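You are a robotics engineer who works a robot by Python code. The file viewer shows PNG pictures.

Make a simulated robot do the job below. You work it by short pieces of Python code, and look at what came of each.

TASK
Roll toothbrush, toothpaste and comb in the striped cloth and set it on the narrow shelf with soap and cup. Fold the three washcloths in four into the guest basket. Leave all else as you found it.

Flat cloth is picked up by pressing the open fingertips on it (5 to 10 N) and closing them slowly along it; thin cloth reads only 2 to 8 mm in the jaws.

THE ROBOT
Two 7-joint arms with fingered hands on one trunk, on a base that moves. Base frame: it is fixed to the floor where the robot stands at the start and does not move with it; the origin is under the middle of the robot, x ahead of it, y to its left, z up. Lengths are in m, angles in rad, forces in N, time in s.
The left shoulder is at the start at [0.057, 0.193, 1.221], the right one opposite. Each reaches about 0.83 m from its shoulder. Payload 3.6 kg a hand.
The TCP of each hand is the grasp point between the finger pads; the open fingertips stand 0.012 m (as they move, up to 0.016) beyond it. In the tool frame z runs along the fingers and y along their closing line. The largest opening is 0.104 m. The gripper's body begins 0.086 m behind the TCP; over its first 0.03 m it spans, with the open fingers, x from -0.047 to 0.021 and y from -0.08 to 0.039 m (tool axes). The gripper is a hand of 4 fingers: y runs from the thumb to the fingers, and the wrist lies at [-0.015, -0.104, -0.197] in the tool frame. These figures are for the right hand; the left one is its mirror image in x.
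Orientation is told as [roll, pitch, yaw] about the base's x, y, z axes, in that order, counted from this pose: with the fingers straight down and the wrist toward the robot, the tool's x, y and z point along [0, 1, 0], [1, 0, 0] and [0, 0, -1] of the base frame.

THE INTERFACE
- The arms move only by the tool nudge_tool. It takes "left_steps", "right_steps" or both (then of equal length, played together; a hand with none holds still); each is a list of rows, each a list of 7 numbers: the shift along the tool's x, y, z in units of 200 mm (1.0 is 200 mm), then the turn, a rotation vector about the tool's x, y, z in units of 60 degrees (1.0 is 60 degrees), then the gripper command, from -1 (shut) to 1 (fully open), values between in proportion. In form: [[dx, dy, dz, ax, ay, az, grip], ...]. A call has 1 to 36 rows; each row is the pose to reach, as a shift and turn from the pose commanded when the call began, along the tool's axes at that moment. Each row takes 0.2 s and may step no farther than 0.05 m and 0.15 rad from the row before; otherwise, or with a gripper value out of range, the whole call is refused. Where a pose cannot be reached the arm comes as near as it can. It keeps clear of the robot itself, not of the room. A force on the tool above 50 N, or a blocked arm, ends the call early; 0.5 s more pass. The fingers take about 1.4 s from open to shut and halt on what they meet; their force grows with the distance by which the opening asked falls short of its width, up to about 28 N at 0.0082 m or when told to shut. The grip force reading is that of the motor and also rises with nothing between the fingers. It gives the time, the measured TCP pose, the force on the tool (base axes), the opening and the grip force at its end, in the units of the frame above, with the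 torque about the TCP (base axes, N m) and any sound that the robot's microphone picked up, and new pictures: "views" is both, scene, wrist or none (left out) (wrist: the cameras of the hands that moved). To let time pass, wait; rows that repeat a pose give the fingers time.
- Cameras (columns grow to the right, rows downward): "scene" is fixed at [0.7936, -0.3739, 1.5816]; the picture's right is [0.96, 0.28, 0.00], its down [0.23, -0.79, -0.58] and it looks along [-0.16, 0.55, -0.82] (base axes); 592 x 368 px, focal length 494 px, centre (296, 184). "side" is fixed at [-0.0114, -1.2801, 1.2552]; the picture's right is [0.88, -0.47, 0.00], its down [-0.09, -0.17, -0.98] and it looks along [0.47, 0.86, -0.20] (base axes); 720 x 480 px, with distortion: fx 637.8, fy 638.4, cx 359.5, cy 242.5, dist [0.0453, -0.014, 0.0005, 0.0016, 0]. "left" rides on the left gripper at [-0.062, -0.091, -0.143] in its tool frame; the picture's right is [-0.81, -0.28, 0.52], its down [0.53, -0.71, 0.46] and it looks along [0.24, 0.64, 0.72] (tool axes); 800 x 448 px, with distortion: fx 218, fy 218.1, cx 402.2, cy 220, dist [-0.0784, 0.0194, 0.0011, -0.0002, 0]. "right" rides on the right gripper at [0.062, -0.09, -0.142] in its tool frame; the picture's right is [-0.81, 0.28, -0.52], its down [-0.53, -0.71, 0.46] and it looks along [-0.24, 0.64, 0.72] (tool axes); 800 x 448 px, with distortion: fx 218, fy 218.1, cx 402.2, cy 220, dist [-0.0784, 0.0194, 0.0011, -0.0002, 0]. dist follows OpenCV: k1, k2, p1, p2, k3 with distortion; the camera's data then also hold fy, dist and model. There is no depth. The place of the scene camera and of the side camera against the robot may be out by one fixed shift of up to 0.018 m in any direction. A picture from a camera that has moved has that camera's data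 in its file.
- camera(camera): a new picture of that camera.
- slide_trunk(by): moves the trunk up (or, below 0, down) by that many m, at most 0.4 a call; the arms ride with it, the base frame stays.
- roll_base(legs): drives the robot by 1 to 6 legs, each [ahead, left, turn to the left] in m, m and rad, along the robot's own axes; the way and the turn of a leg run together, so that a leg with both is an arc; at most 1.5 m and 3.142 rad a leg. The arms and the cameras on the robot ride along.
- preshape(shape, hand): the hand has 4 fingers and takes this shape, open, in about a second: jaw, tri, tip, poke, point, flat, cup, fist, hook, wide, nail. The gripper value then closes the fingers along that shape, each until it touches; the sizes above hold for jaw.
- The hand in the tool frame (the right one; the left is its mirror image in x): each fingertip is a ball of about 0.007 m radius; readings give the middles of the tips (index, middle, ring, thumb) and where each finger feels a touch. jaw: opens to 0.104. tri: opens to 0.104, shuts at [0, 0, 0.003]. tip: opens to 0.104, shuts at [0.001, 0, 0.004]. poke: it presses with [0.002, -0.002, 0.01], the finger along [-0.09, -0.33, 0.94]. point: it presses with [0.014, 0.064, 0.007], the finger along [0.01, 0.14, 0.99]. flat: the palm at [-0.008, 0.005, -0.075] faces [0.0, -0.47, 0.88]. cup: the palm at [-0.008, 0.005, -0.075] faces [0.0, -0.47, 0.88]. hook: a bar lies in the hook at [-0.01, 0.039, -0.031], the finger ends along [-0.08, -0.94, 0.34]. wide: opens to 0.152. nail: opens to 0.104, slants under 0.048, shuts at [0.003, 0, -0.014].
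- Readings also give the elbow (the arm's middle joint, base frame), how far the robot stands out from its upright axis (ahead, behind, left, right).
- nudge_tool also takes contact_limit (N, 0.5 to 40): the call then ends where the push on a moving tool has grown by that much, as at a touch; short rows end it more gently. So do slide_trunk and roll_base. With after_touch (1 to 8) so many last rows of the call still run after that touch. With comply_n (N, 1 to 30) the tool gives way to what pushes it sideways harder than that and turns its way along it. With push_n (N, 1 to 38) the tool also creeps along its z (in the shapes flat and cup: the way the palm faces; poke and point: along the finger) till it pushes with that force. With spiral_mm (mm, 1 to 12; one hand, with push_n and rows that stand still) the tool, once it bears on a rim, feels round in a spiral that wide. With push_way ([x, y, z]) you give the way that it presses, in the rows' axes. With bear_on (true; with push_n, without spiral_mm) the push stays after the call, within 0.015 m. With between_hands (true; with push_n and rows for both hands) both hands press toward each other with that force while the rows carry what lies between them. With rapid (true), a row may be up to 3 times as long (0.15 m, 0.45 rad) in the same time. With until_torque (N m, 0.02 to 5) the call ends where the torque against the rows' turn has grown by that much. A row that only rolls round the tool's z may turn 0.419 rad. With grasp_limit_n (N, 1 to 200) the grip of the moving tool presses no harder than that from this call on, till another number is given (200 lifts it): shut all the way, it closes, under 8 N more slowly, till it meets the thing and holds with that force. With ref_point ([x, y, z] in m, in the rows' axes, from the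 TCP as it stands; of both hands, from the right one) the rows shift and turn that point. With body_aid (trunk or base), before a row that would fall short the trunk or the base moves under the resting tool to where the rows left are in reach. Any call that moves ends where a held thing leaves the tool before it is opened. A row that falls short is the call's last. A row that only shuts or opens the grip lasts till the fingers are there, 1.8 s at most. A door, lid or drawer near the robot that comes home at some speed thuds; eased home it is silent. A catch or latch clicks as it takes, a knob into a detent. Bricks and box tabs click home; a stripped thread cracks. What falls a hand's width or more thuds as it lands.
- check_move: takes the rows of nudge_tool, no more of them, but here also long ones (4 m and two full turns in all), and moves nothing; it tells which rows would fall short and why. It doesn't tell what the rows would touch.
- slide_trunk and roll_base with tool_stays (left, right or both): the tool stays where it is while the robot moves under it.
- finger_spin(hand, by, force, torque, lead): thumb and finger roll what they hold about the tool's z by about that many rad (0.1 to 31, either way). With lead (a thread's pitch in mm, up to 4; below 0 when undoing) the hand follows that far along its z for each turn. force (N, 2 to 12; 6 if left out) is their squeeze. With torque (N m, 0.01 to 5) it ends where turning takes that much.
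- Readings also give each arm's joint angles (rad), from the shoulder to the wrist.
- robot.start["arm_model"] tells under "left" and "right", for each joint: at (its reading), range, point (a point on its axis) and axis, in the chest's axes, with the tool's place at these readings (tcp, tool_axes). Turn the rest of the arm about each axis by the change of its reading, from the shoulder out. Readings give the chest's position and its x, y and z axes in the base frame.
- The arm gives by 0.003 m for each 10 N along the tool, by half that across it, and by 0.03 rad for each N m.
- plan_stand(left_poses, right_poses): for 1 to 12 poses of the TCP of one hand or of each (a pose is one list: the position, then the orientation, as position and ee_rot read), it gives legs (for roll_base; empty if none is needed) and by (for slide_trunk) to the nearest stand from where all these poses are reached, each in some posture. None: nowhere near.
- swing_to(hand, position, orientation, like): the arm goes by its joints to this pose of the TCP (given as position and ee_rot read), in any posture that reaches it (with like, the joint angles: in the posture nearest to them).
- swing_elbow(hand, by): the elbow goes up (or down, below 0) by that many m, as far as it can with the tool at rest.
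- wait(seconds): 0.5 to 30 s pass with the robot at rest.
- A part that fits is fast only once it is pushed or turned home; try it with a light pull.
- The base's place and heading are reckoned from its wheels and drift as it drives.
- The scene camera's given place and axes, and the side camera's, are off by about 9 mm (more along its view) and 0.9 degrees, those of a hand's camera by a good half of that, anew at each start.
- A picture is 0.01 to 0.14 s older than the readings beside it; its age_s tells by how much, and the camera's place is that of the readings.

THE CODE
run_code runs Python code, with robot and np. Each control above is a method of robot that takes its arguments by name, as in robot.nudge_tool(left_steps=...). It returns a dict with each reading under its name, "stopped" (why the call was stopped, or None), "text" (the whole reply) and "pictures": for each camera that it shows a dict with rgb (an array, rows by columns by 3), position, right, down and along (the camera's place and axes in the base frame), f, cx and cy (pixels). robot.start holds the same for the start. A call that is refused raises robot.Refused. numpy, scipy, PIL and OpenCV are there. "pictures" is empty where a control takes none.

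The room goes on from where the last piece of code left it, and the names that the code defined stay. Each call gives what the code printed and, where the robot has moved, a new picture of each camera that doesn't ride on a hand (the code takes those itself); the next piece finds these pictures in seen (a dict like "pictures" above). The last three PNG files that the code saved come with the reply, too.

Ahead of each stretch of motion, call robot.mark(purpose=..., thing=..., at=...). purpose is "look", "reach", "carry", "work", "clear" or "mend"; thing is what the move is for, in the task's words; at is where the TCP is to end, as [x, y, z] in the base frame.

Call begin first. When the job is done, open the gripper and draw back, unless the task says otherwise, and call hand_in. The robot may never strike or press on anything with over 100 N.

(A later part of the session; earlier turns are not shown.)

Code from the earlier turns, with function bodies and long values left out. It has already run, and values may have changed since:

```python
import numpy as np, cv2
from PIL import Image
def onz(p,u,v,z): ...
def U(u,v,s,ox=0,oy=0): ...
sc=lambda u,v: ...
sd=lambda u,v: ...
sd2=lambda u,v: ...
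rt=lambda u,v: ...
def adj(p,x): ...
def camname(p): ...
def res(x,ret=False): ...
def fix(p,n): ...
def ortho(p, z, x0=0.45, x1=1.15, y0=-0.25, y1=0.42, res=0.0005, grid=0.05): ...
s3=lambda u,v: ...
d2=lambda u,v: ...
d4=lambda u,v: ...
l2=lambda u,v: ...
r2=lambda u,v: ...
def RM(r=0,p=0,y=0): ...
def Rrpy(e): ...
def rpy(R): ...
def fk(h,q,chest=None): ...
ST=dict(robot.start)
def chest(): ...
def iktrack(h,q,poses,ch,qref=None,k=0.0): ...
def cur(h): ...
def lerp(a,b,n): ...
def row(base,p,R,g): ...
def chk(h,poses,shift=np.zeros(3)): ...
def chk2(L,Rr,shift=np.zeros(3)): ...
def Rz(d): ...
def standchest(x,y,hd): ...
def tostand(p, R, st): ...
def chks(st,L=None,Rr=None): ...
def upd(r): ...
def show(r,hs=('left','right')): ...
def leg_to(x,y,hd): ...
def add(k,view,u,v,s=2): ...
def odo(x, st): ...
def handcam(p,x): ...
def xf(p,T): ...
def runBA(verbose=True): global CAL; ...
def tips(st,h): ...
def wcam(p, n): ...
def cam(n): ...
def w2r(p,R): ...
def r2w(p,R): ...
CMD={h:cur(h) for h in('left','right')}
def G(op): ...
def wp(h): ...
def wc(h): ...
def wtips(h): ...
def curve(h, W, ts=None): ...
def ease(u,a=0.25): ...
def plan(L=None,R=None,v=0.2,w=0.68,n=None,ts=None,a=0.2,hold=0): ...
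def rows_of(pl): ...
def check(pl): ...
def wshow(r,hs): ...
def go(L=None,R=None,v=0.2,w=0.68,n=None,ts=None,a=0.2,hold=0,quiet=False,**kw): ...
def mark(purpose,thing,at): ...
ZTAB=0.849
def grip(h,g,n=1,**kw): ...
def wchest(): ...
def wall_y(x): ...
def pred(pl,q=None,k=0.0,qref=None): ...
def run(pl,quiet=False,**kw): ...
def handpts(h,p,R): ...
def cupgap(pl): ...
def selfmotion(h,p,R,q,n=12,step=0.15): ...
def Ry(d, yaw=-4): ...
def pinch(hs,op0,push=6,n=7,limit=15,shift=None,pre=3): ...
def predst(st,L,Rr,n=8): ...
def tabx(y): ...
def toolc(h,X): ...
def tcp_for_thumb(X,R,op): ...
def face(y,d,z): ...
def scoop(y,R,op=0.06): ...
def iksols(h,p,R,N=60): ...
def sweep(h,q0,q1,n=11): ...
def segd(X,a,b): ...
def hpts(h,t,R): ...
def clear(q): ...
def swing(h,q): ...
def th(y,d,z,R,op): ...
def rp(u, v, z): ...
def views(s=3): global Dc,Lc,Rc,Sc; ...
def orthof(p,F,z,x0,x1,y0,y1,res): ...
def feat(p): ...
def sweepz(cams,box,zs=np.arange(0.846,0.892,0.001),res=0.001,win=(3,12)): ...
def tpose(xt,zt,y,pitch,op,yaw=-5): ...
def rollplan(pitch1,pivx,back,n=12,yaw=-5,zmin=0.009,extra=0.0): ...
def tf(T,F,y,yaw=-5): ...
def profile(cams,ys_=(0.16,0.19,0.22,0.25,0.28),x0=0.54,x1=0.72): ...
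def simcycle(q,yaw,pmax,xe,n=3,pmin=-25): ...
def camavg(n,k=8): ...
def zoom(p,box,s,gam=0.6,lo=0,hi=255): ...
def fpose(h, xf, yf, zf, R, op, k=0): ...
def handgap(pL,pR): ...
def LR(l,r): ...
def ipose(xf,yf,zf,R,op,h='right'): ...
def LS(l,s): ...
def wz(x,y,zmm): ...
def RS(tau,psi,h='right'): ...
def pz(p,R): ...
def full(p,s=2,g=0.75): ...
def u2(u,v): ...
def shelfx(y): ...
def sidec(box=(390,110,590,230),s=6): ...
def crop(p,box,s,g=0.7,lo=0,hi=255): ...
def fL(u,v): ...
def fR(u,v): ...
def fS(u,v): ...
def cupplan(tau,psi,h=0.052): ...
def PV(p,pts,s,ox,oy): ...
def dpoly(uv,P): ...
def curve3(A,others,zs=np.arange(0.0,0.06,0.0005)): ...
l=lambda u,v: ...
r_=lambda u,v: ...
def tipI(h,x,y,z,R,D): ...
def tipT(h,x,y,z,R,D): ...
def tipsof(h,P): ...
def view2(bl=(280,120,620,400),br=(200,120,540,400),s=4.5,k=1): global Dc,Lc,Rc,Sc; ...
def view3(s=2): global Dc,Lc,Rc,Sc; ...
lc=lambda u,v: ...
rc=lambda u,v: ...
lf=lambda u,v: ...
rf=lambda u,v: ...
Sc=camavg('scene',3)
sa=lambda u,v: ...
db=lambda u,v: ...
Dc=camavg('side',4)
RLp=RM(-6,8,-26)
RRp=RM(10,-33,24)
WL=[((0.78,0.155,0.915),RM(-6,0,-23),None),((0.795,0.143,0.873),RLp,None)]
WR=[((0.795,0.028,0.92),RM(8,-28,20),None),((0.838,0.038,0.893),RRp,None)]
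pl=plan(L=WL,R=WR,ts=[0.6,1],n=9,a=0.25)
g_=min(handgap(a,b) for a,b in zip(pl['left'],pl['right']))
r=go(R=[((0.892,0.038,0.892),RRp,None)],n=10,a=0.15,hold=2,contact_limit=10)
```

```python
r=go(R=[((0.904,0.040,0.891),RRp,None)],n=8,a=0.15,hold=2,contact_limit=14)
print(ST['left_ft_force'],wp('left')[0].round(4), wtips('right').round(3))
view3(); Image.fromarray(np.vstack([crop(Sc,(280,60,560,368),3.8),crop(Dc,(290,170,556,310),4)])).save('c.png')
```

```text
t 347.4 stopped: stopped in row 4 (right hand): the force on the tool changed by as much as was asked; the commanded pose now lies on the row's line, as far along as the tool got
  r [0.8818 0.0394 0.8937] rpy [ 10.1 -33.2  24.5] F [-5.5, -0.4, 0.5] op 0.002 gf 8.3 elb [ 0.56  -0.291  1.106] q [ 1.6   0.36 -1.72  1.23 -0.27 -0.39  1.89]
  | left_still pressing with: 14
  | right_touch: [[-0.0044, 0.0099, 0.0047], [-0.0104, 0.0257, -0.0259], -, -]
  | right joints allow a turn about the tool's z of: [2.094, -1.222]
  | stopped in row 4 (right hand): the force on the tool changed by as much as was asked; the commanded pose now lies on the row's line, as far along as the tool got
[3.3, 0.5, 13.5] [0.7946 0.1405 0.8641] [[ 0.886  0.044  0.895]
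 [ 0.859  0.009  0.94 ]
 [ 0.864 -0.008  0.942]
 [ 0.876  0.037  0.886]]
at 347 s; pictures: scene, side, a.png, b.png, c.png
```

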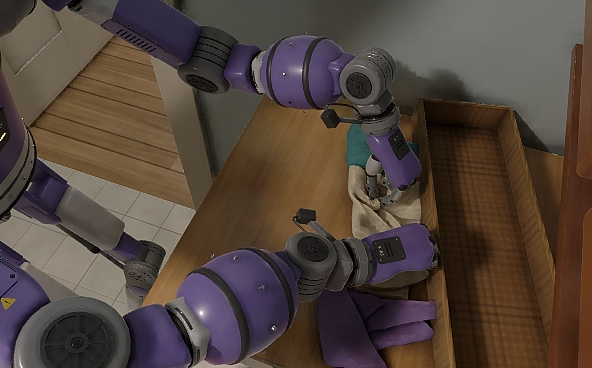

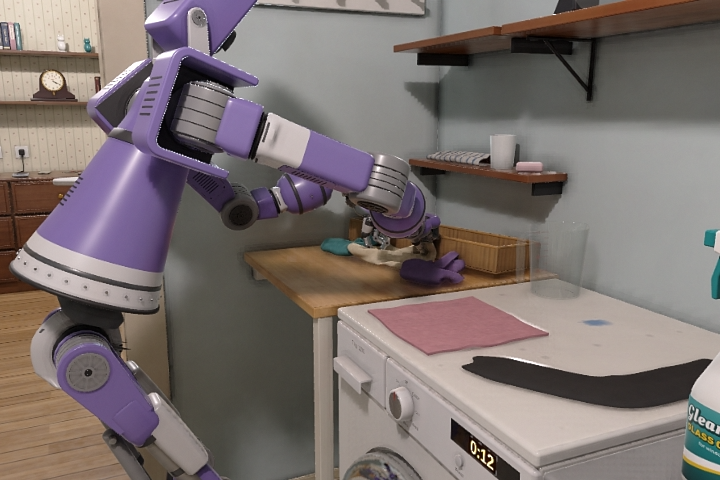

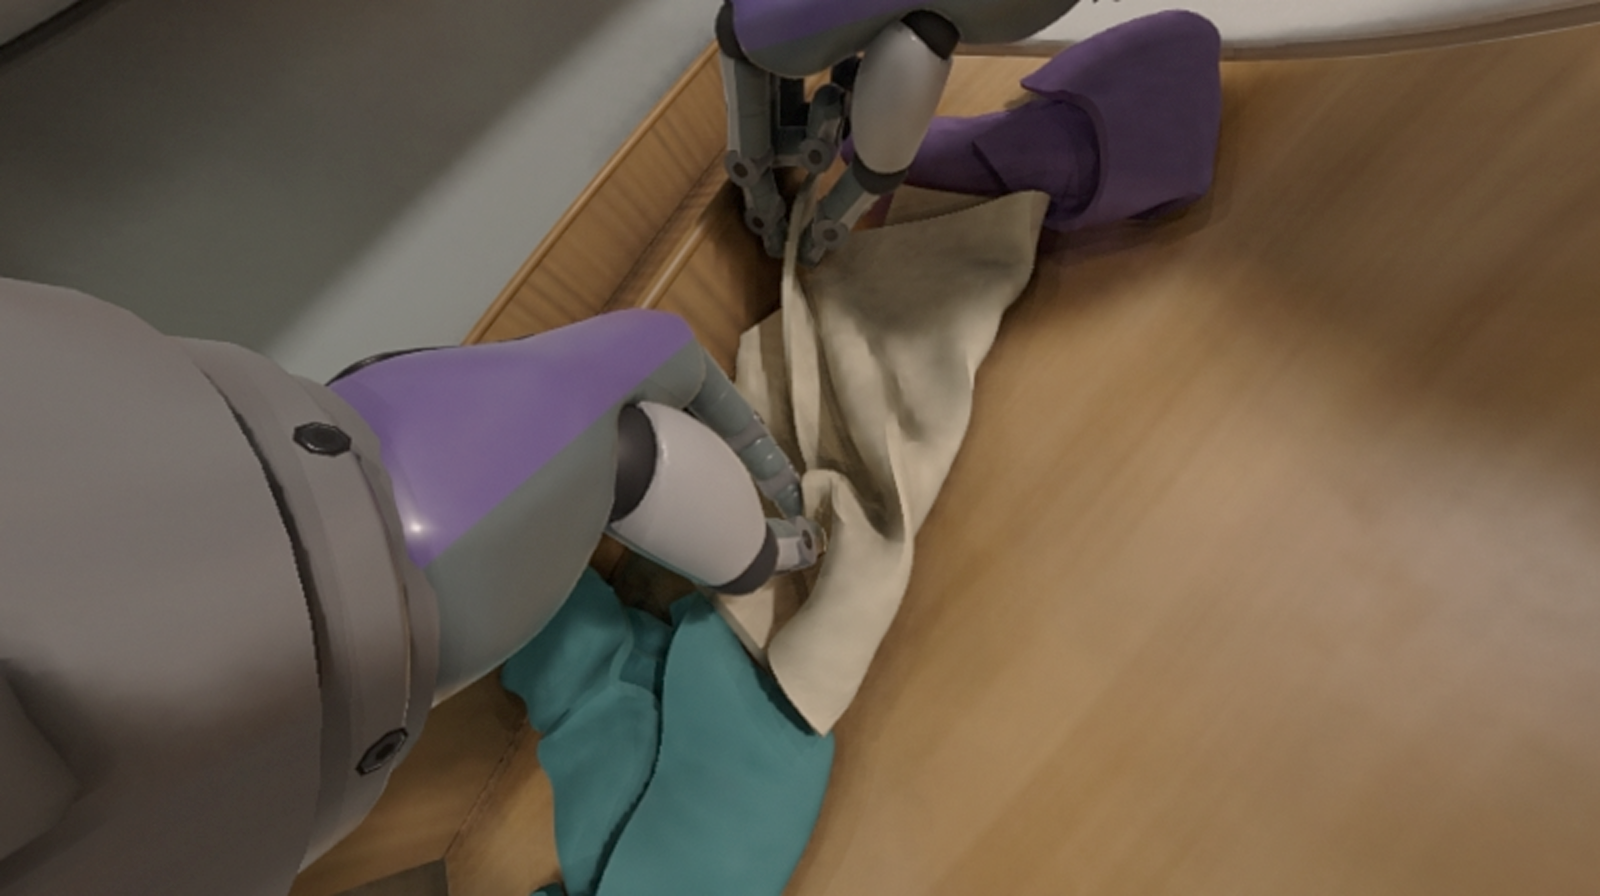

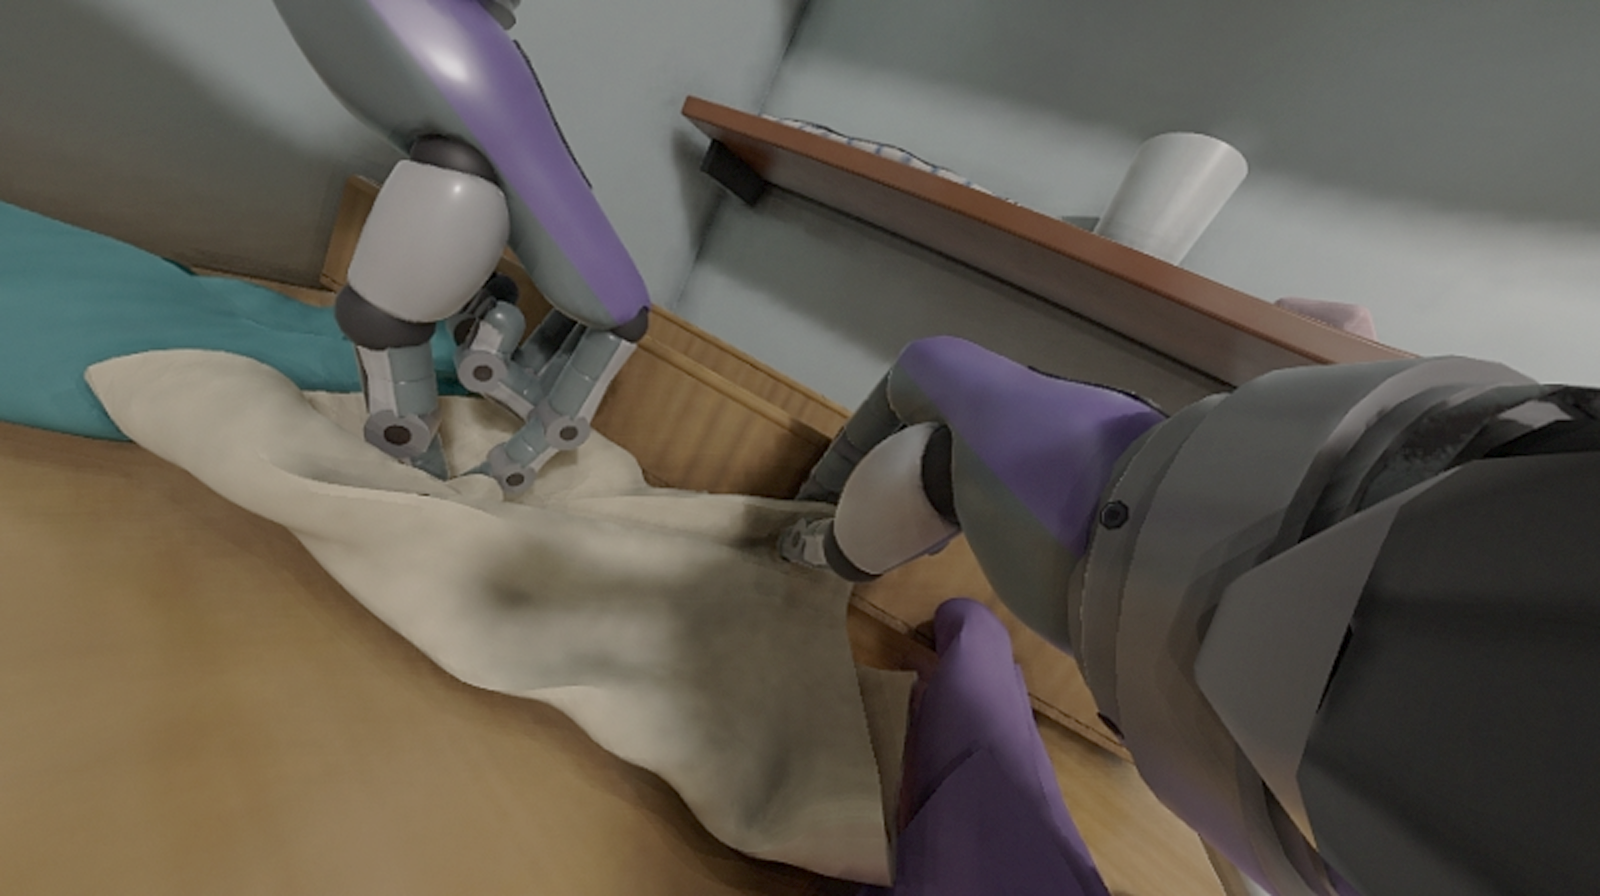

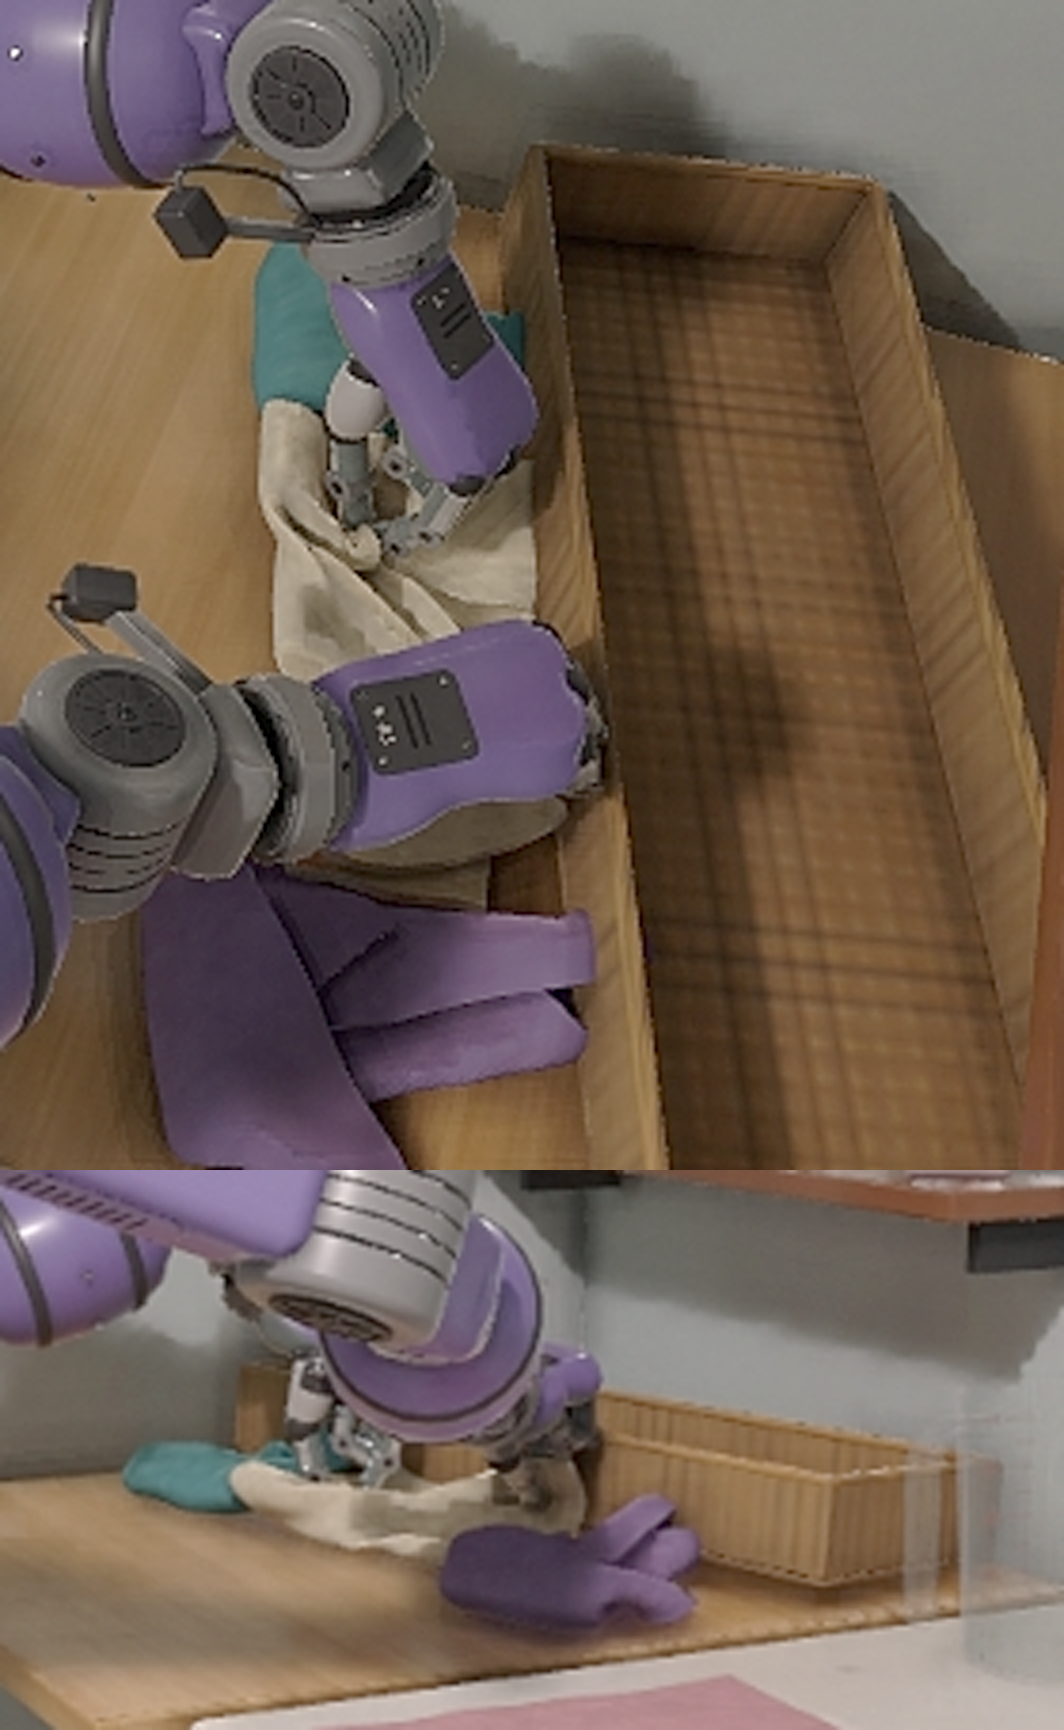

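```python
pL,RL=wc('left')
mark('mend','cream washcloth',pL+[-0.024,0.004,0])
rows=[(pL,RL,-1)]*2+[(pL+np.array([-0.024,0.004,0])*s,RL,-1) for s in np.arange(1,9)/8]+[(pL+[-0.024,0.004,0],RL,-1)]*2
r=run({'left':rows},push_n=18,bear_on=True)
print(ST['right_ft_force'],wp('right')[0].round(4),ST['right_opening'])
view3(); Image.fromarray(np.vstack([crop(Sc,(280,60,560,368),3.8),crop(Dc,(290,170,556,310),4)])).save('c.png')
```

```text
t 349.9 stopped: None
  l [0.7736 0.1433 0.8641] rpy [ -5.8   6.5 -25.7] F [12.5, -1.5, 17.0] op 0.0081 gf 8.6 elb [0.441 0.252 0.986] q [ 1.    0.29 -0.28  1.44  0.64 -1.45 -0.19]
  | left_mean force: [12.33, -1.48, 15.81]
  | left_still pressing with: 18
  | right_mean force: [-7.83, 0.14, 0.73]
  | right_touch: [[-0.004, 0.0113, 0.004], [-0.0107, 0.0263, -0.0257], -, -]
  | left joints allow a turn about the tool's z of: [1.047, -2.269]
[-7.5, 0.0, 1.2] [0.8813 0.0389 0.8933] 0.0021
at 350 s; pictures: scene, side, a.png, b.png, c.png
```

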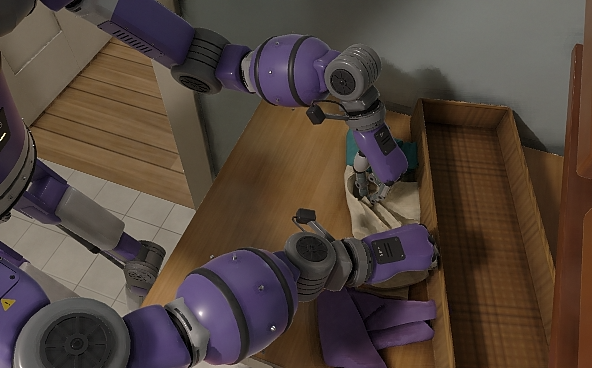

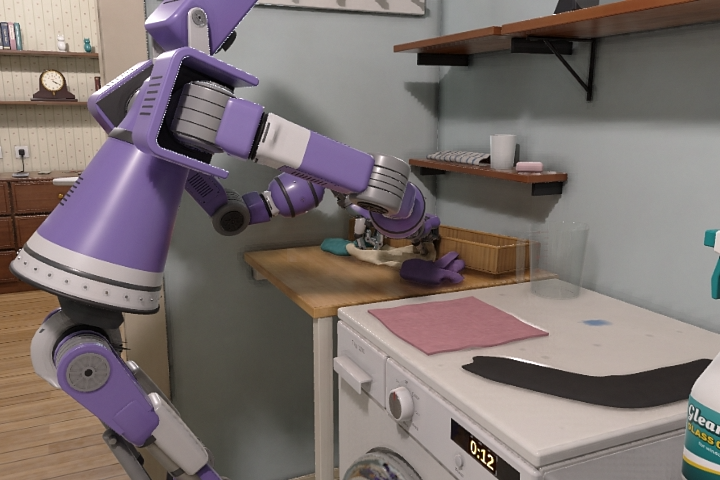

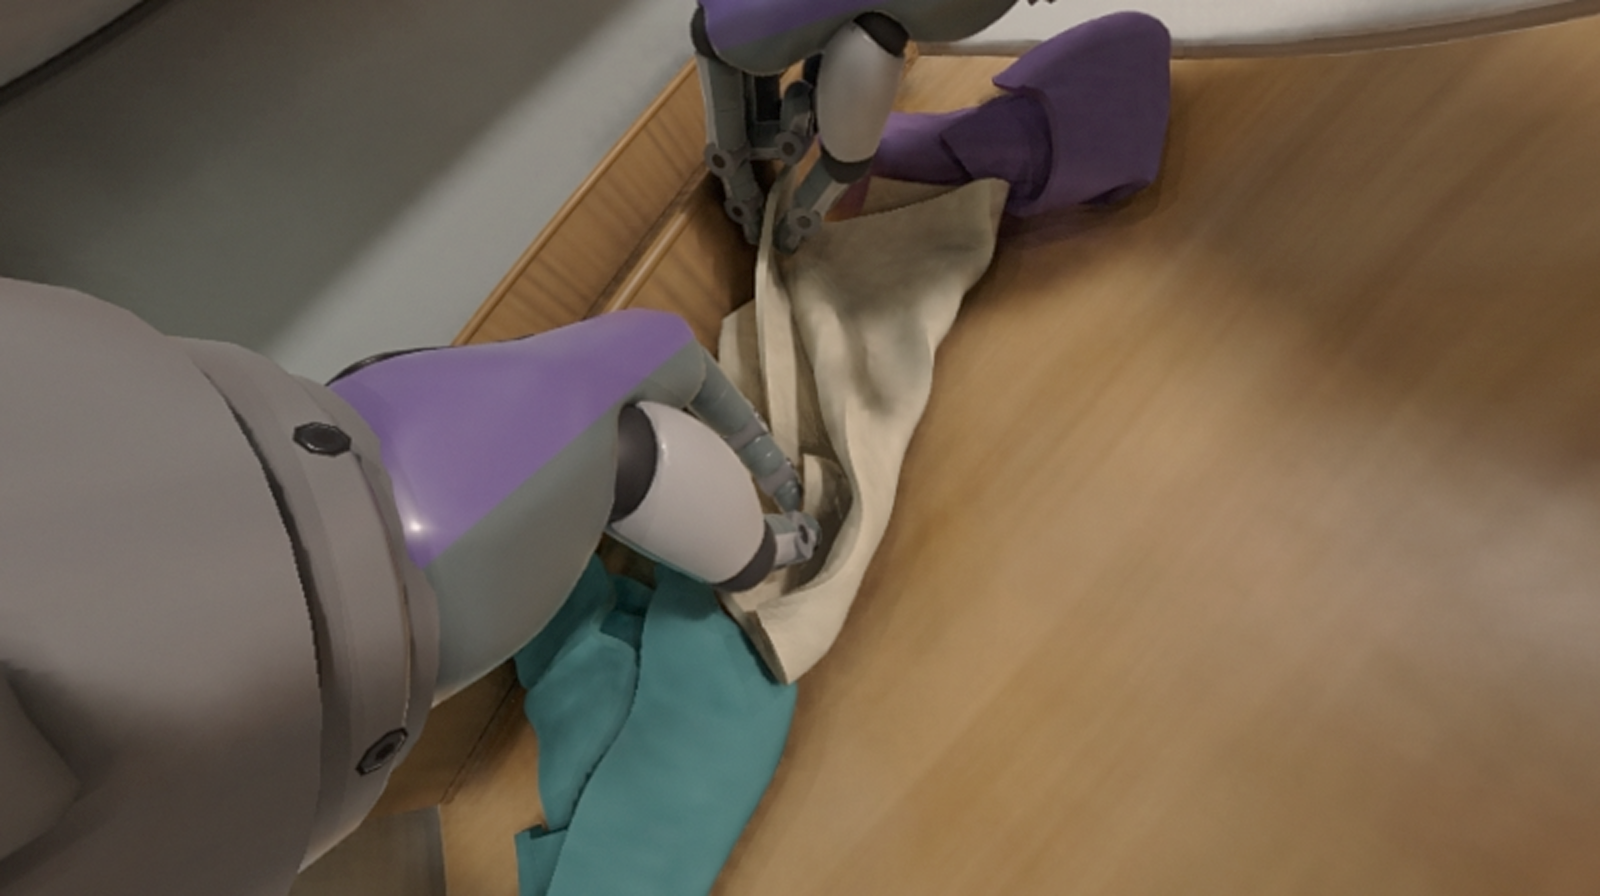

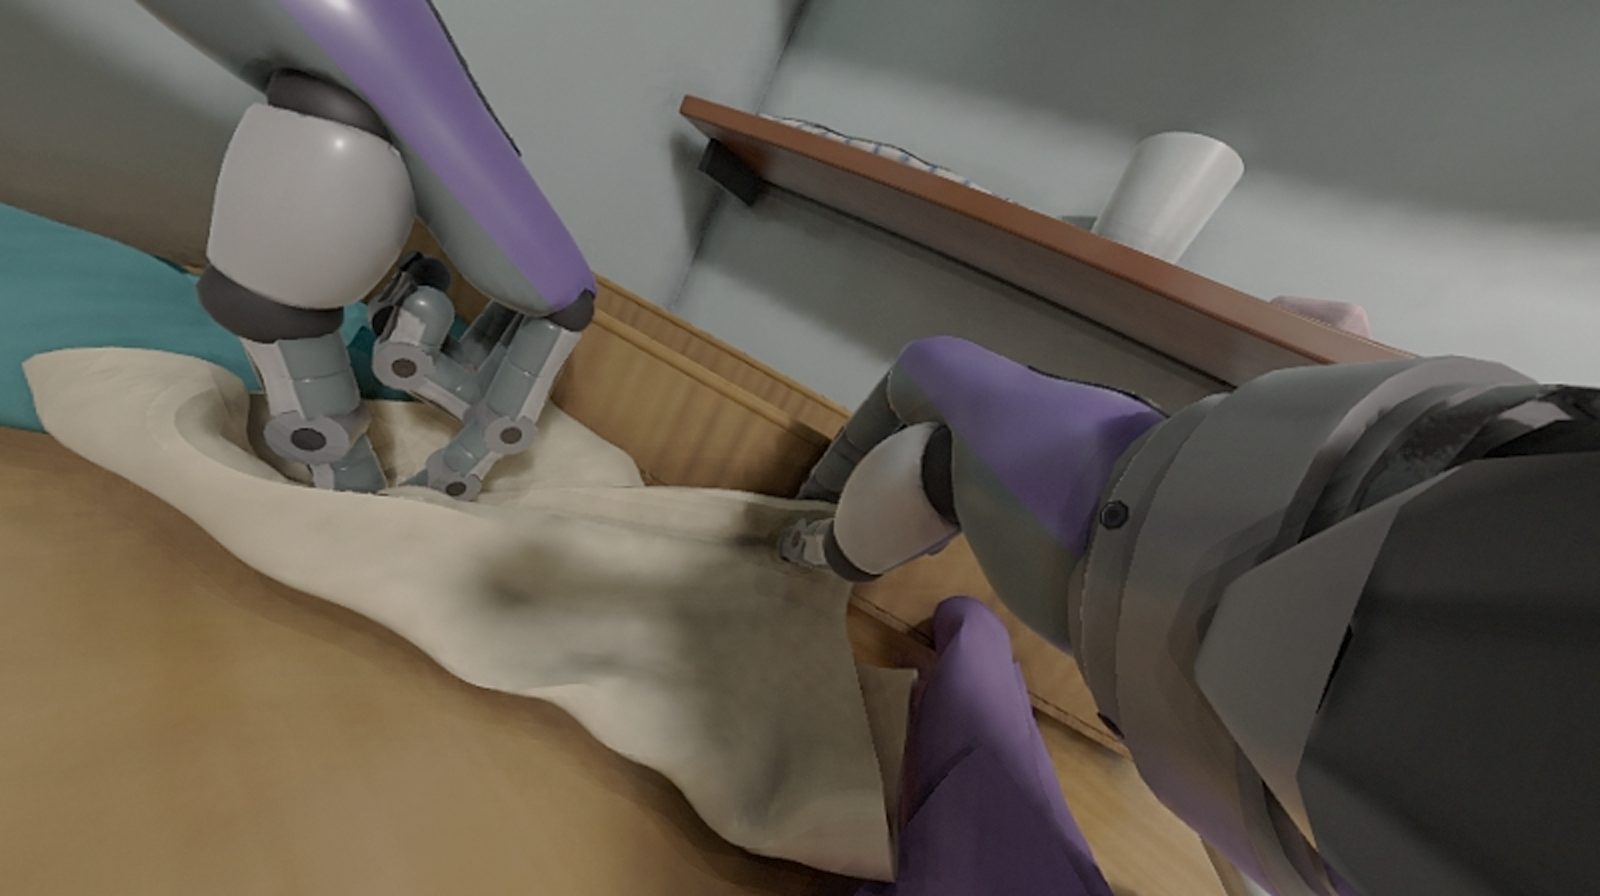

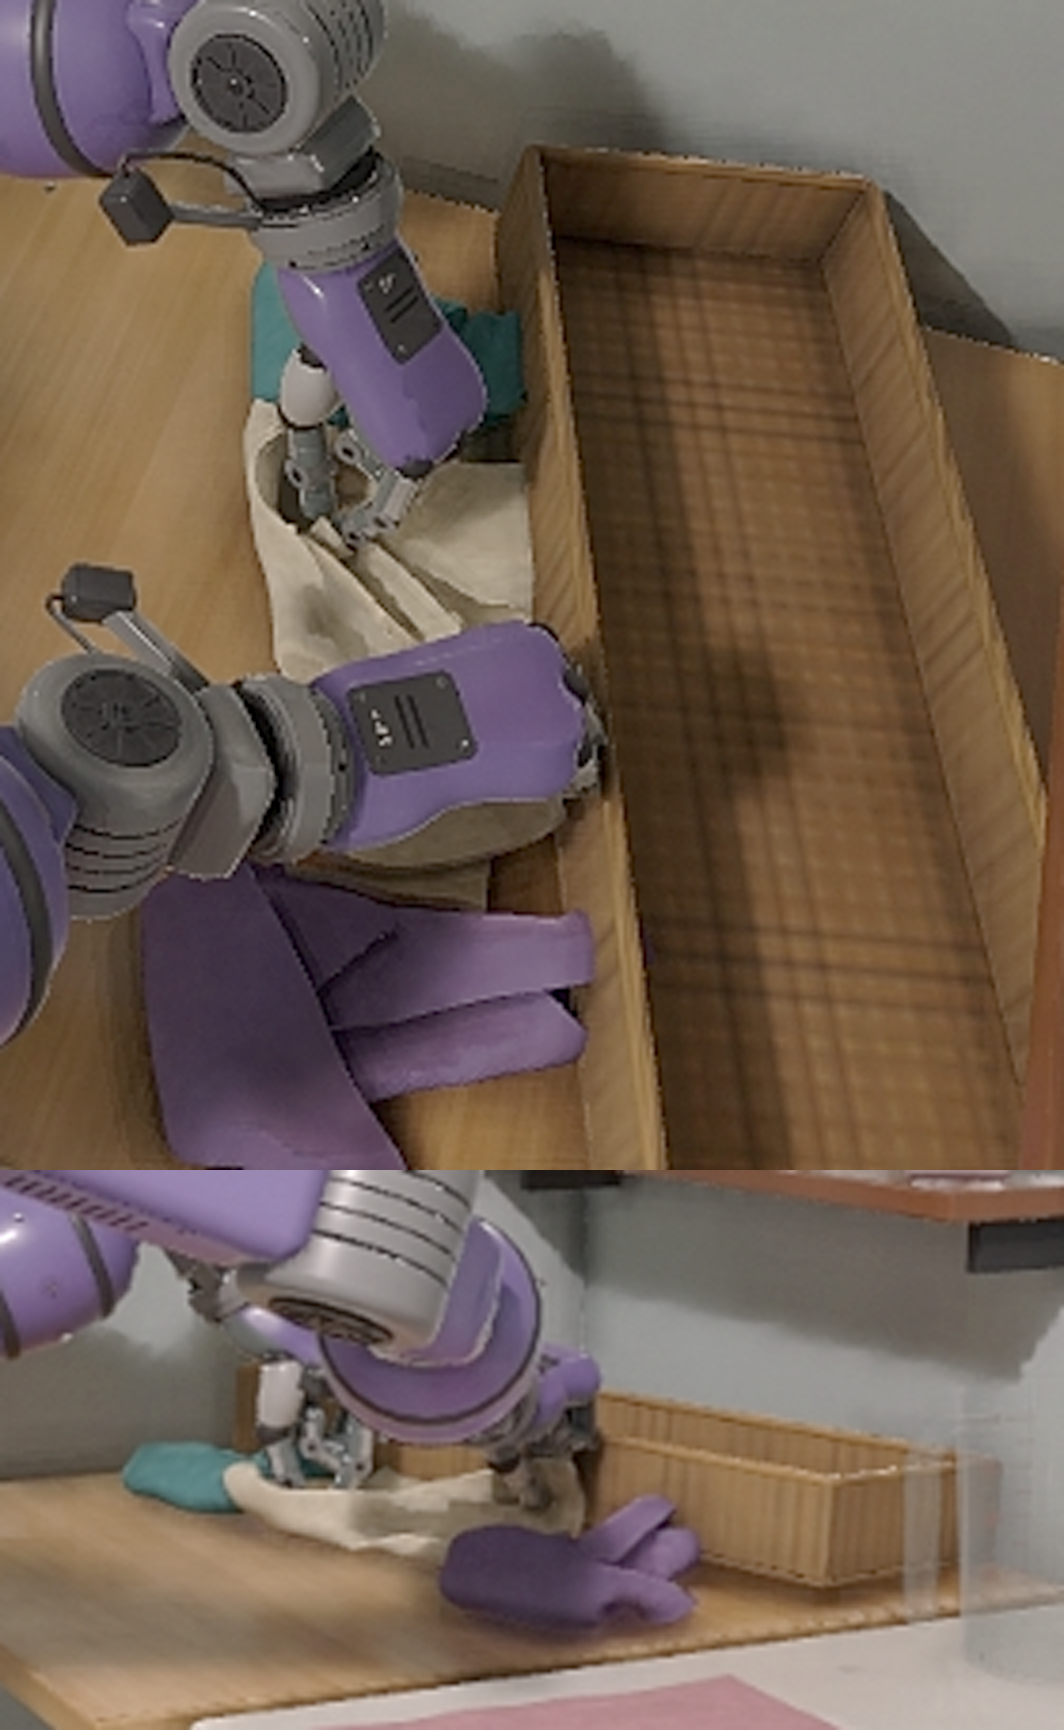

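```python
Sc=camavg('scene',6); Rc=camavg('right',4); Lc=camavg('left',4); Dc=camavg('side',4)
Image.fromarray(crop(Sc,(370,160,450,250),14,0.7)).save('a.png'); Image.fromarray(crop(Rc,(260,170,420,280),9,0.8,10,170)).save('b.png')
Image.fromarray(np.vstack([crop(Lc,(330,110,430,210),9,0.8,10,200),crop(Dc,(440,220,540,290),9,0.8)])).save('c.png')
```

```text
at 350 s; pictures: a.png, b.png, c.png
```

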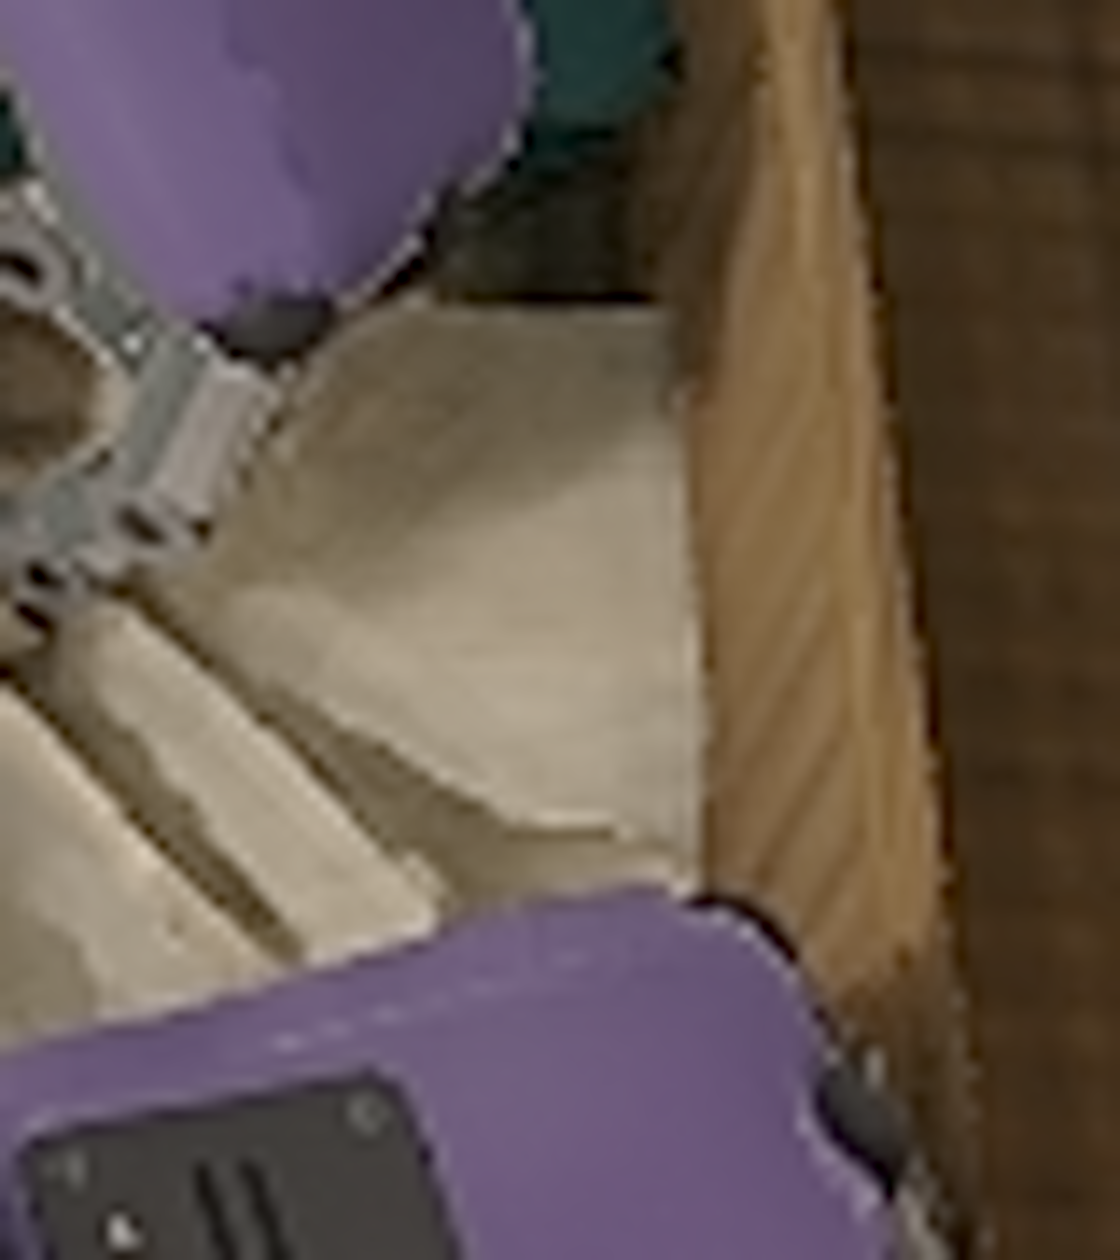

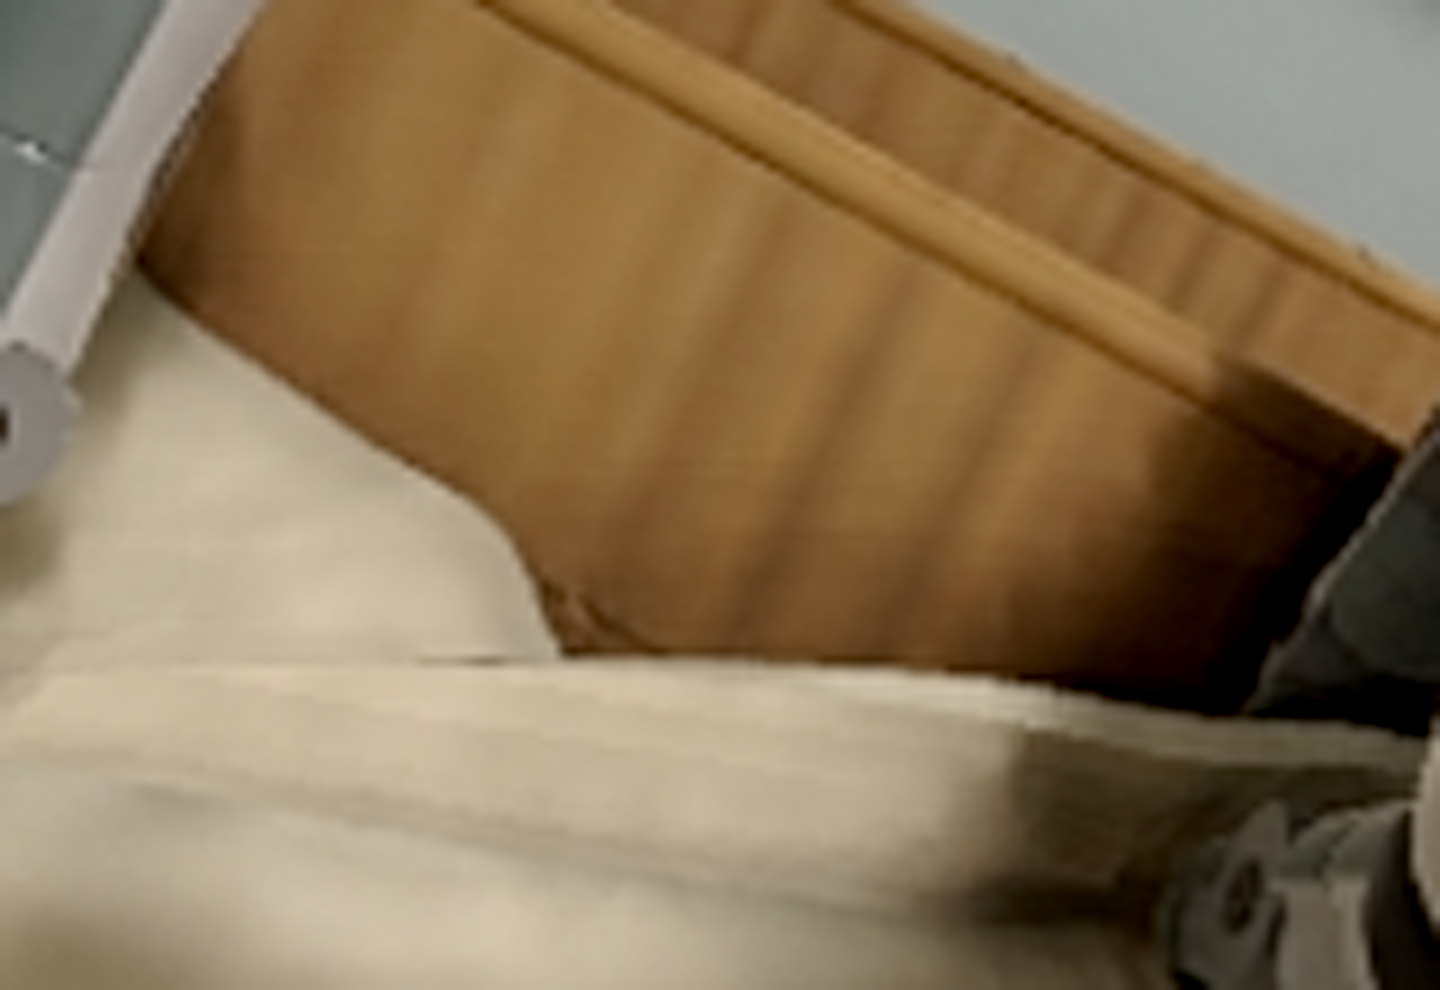

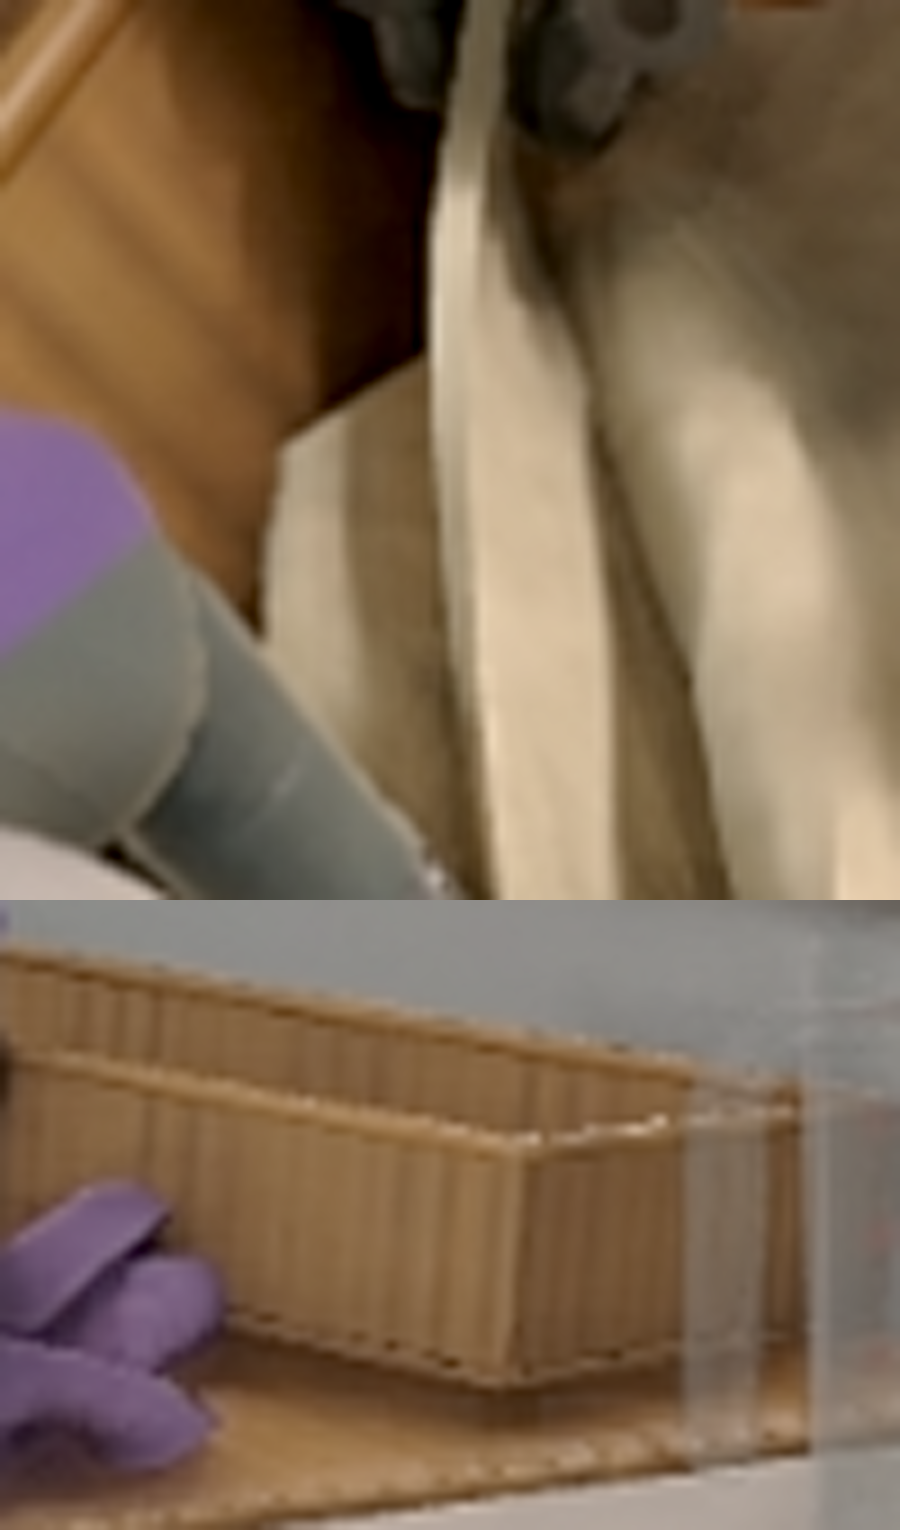

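```python
sa=lambda u,v:(Sc,*U(u,v,3.8,280,60)); s14=lambda u,v:(Sc,*U(u,v,14,370,160)); r9=lambda u,v:(Rc,*U(u,v,9,260,170)); l9=lambda u,v:(Lc,*U(u,v,9,330,110)); d9=lambda u,v:(Dc,*U(u,v-900,9,440,220))
def ray(c,u,v):
    a=onz(c,u,v,c['position'][2]-0.1); d=a-c['position']; return c['position'],d/np.linalg.norm(d)
def onplane(cuv,p0,n):
    o,d=ray(*cuv); return o+d*((np.array(p0)-o)@n)/(d@n)
for z in (0.075,0.08,0.085):
    print(z,'rim scene',[onz(*sa(*q),ZTAB+z)[:2].round(3) for q in ((535,150),(575,450),(632,900),(662,1165))],'rim right',[onz(*r9(*q),ZTAB+z)[:2].round(3) for q in ((540,5),(1200,370))],'FR side',onz(*d9(522,1142),ZTAB+z)[:2].round(3))
```

```text
Traceback (most recent call last):
  File "code147", line 3, in ray
    a=onz(c,u,v,c['position'][2]-0.1); d=a-c['position']; return c['position'],d/np.linalg.norm(d)
  File "code3", line 19, in onz
    o,d=ray(p,u,v); return o+d*(z-o[2])/d[2]
        ~~~^^^^^^^
  File "code147", line 3, in ray
    a=onz(c,u,v,c['position'][2]-0.1); d=a-c['position']; return c['position'],d/np.linalg.norm(d)
  File "code3", line 19, in onz
    o,d=ray(p,u,v); return o+d*(z-o[2])/d[2]
        ~~~^^^^^^^
RecursionError: maximum recursion depth exceeded
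at 350 s; pictures: none, as the robot has not moved
```

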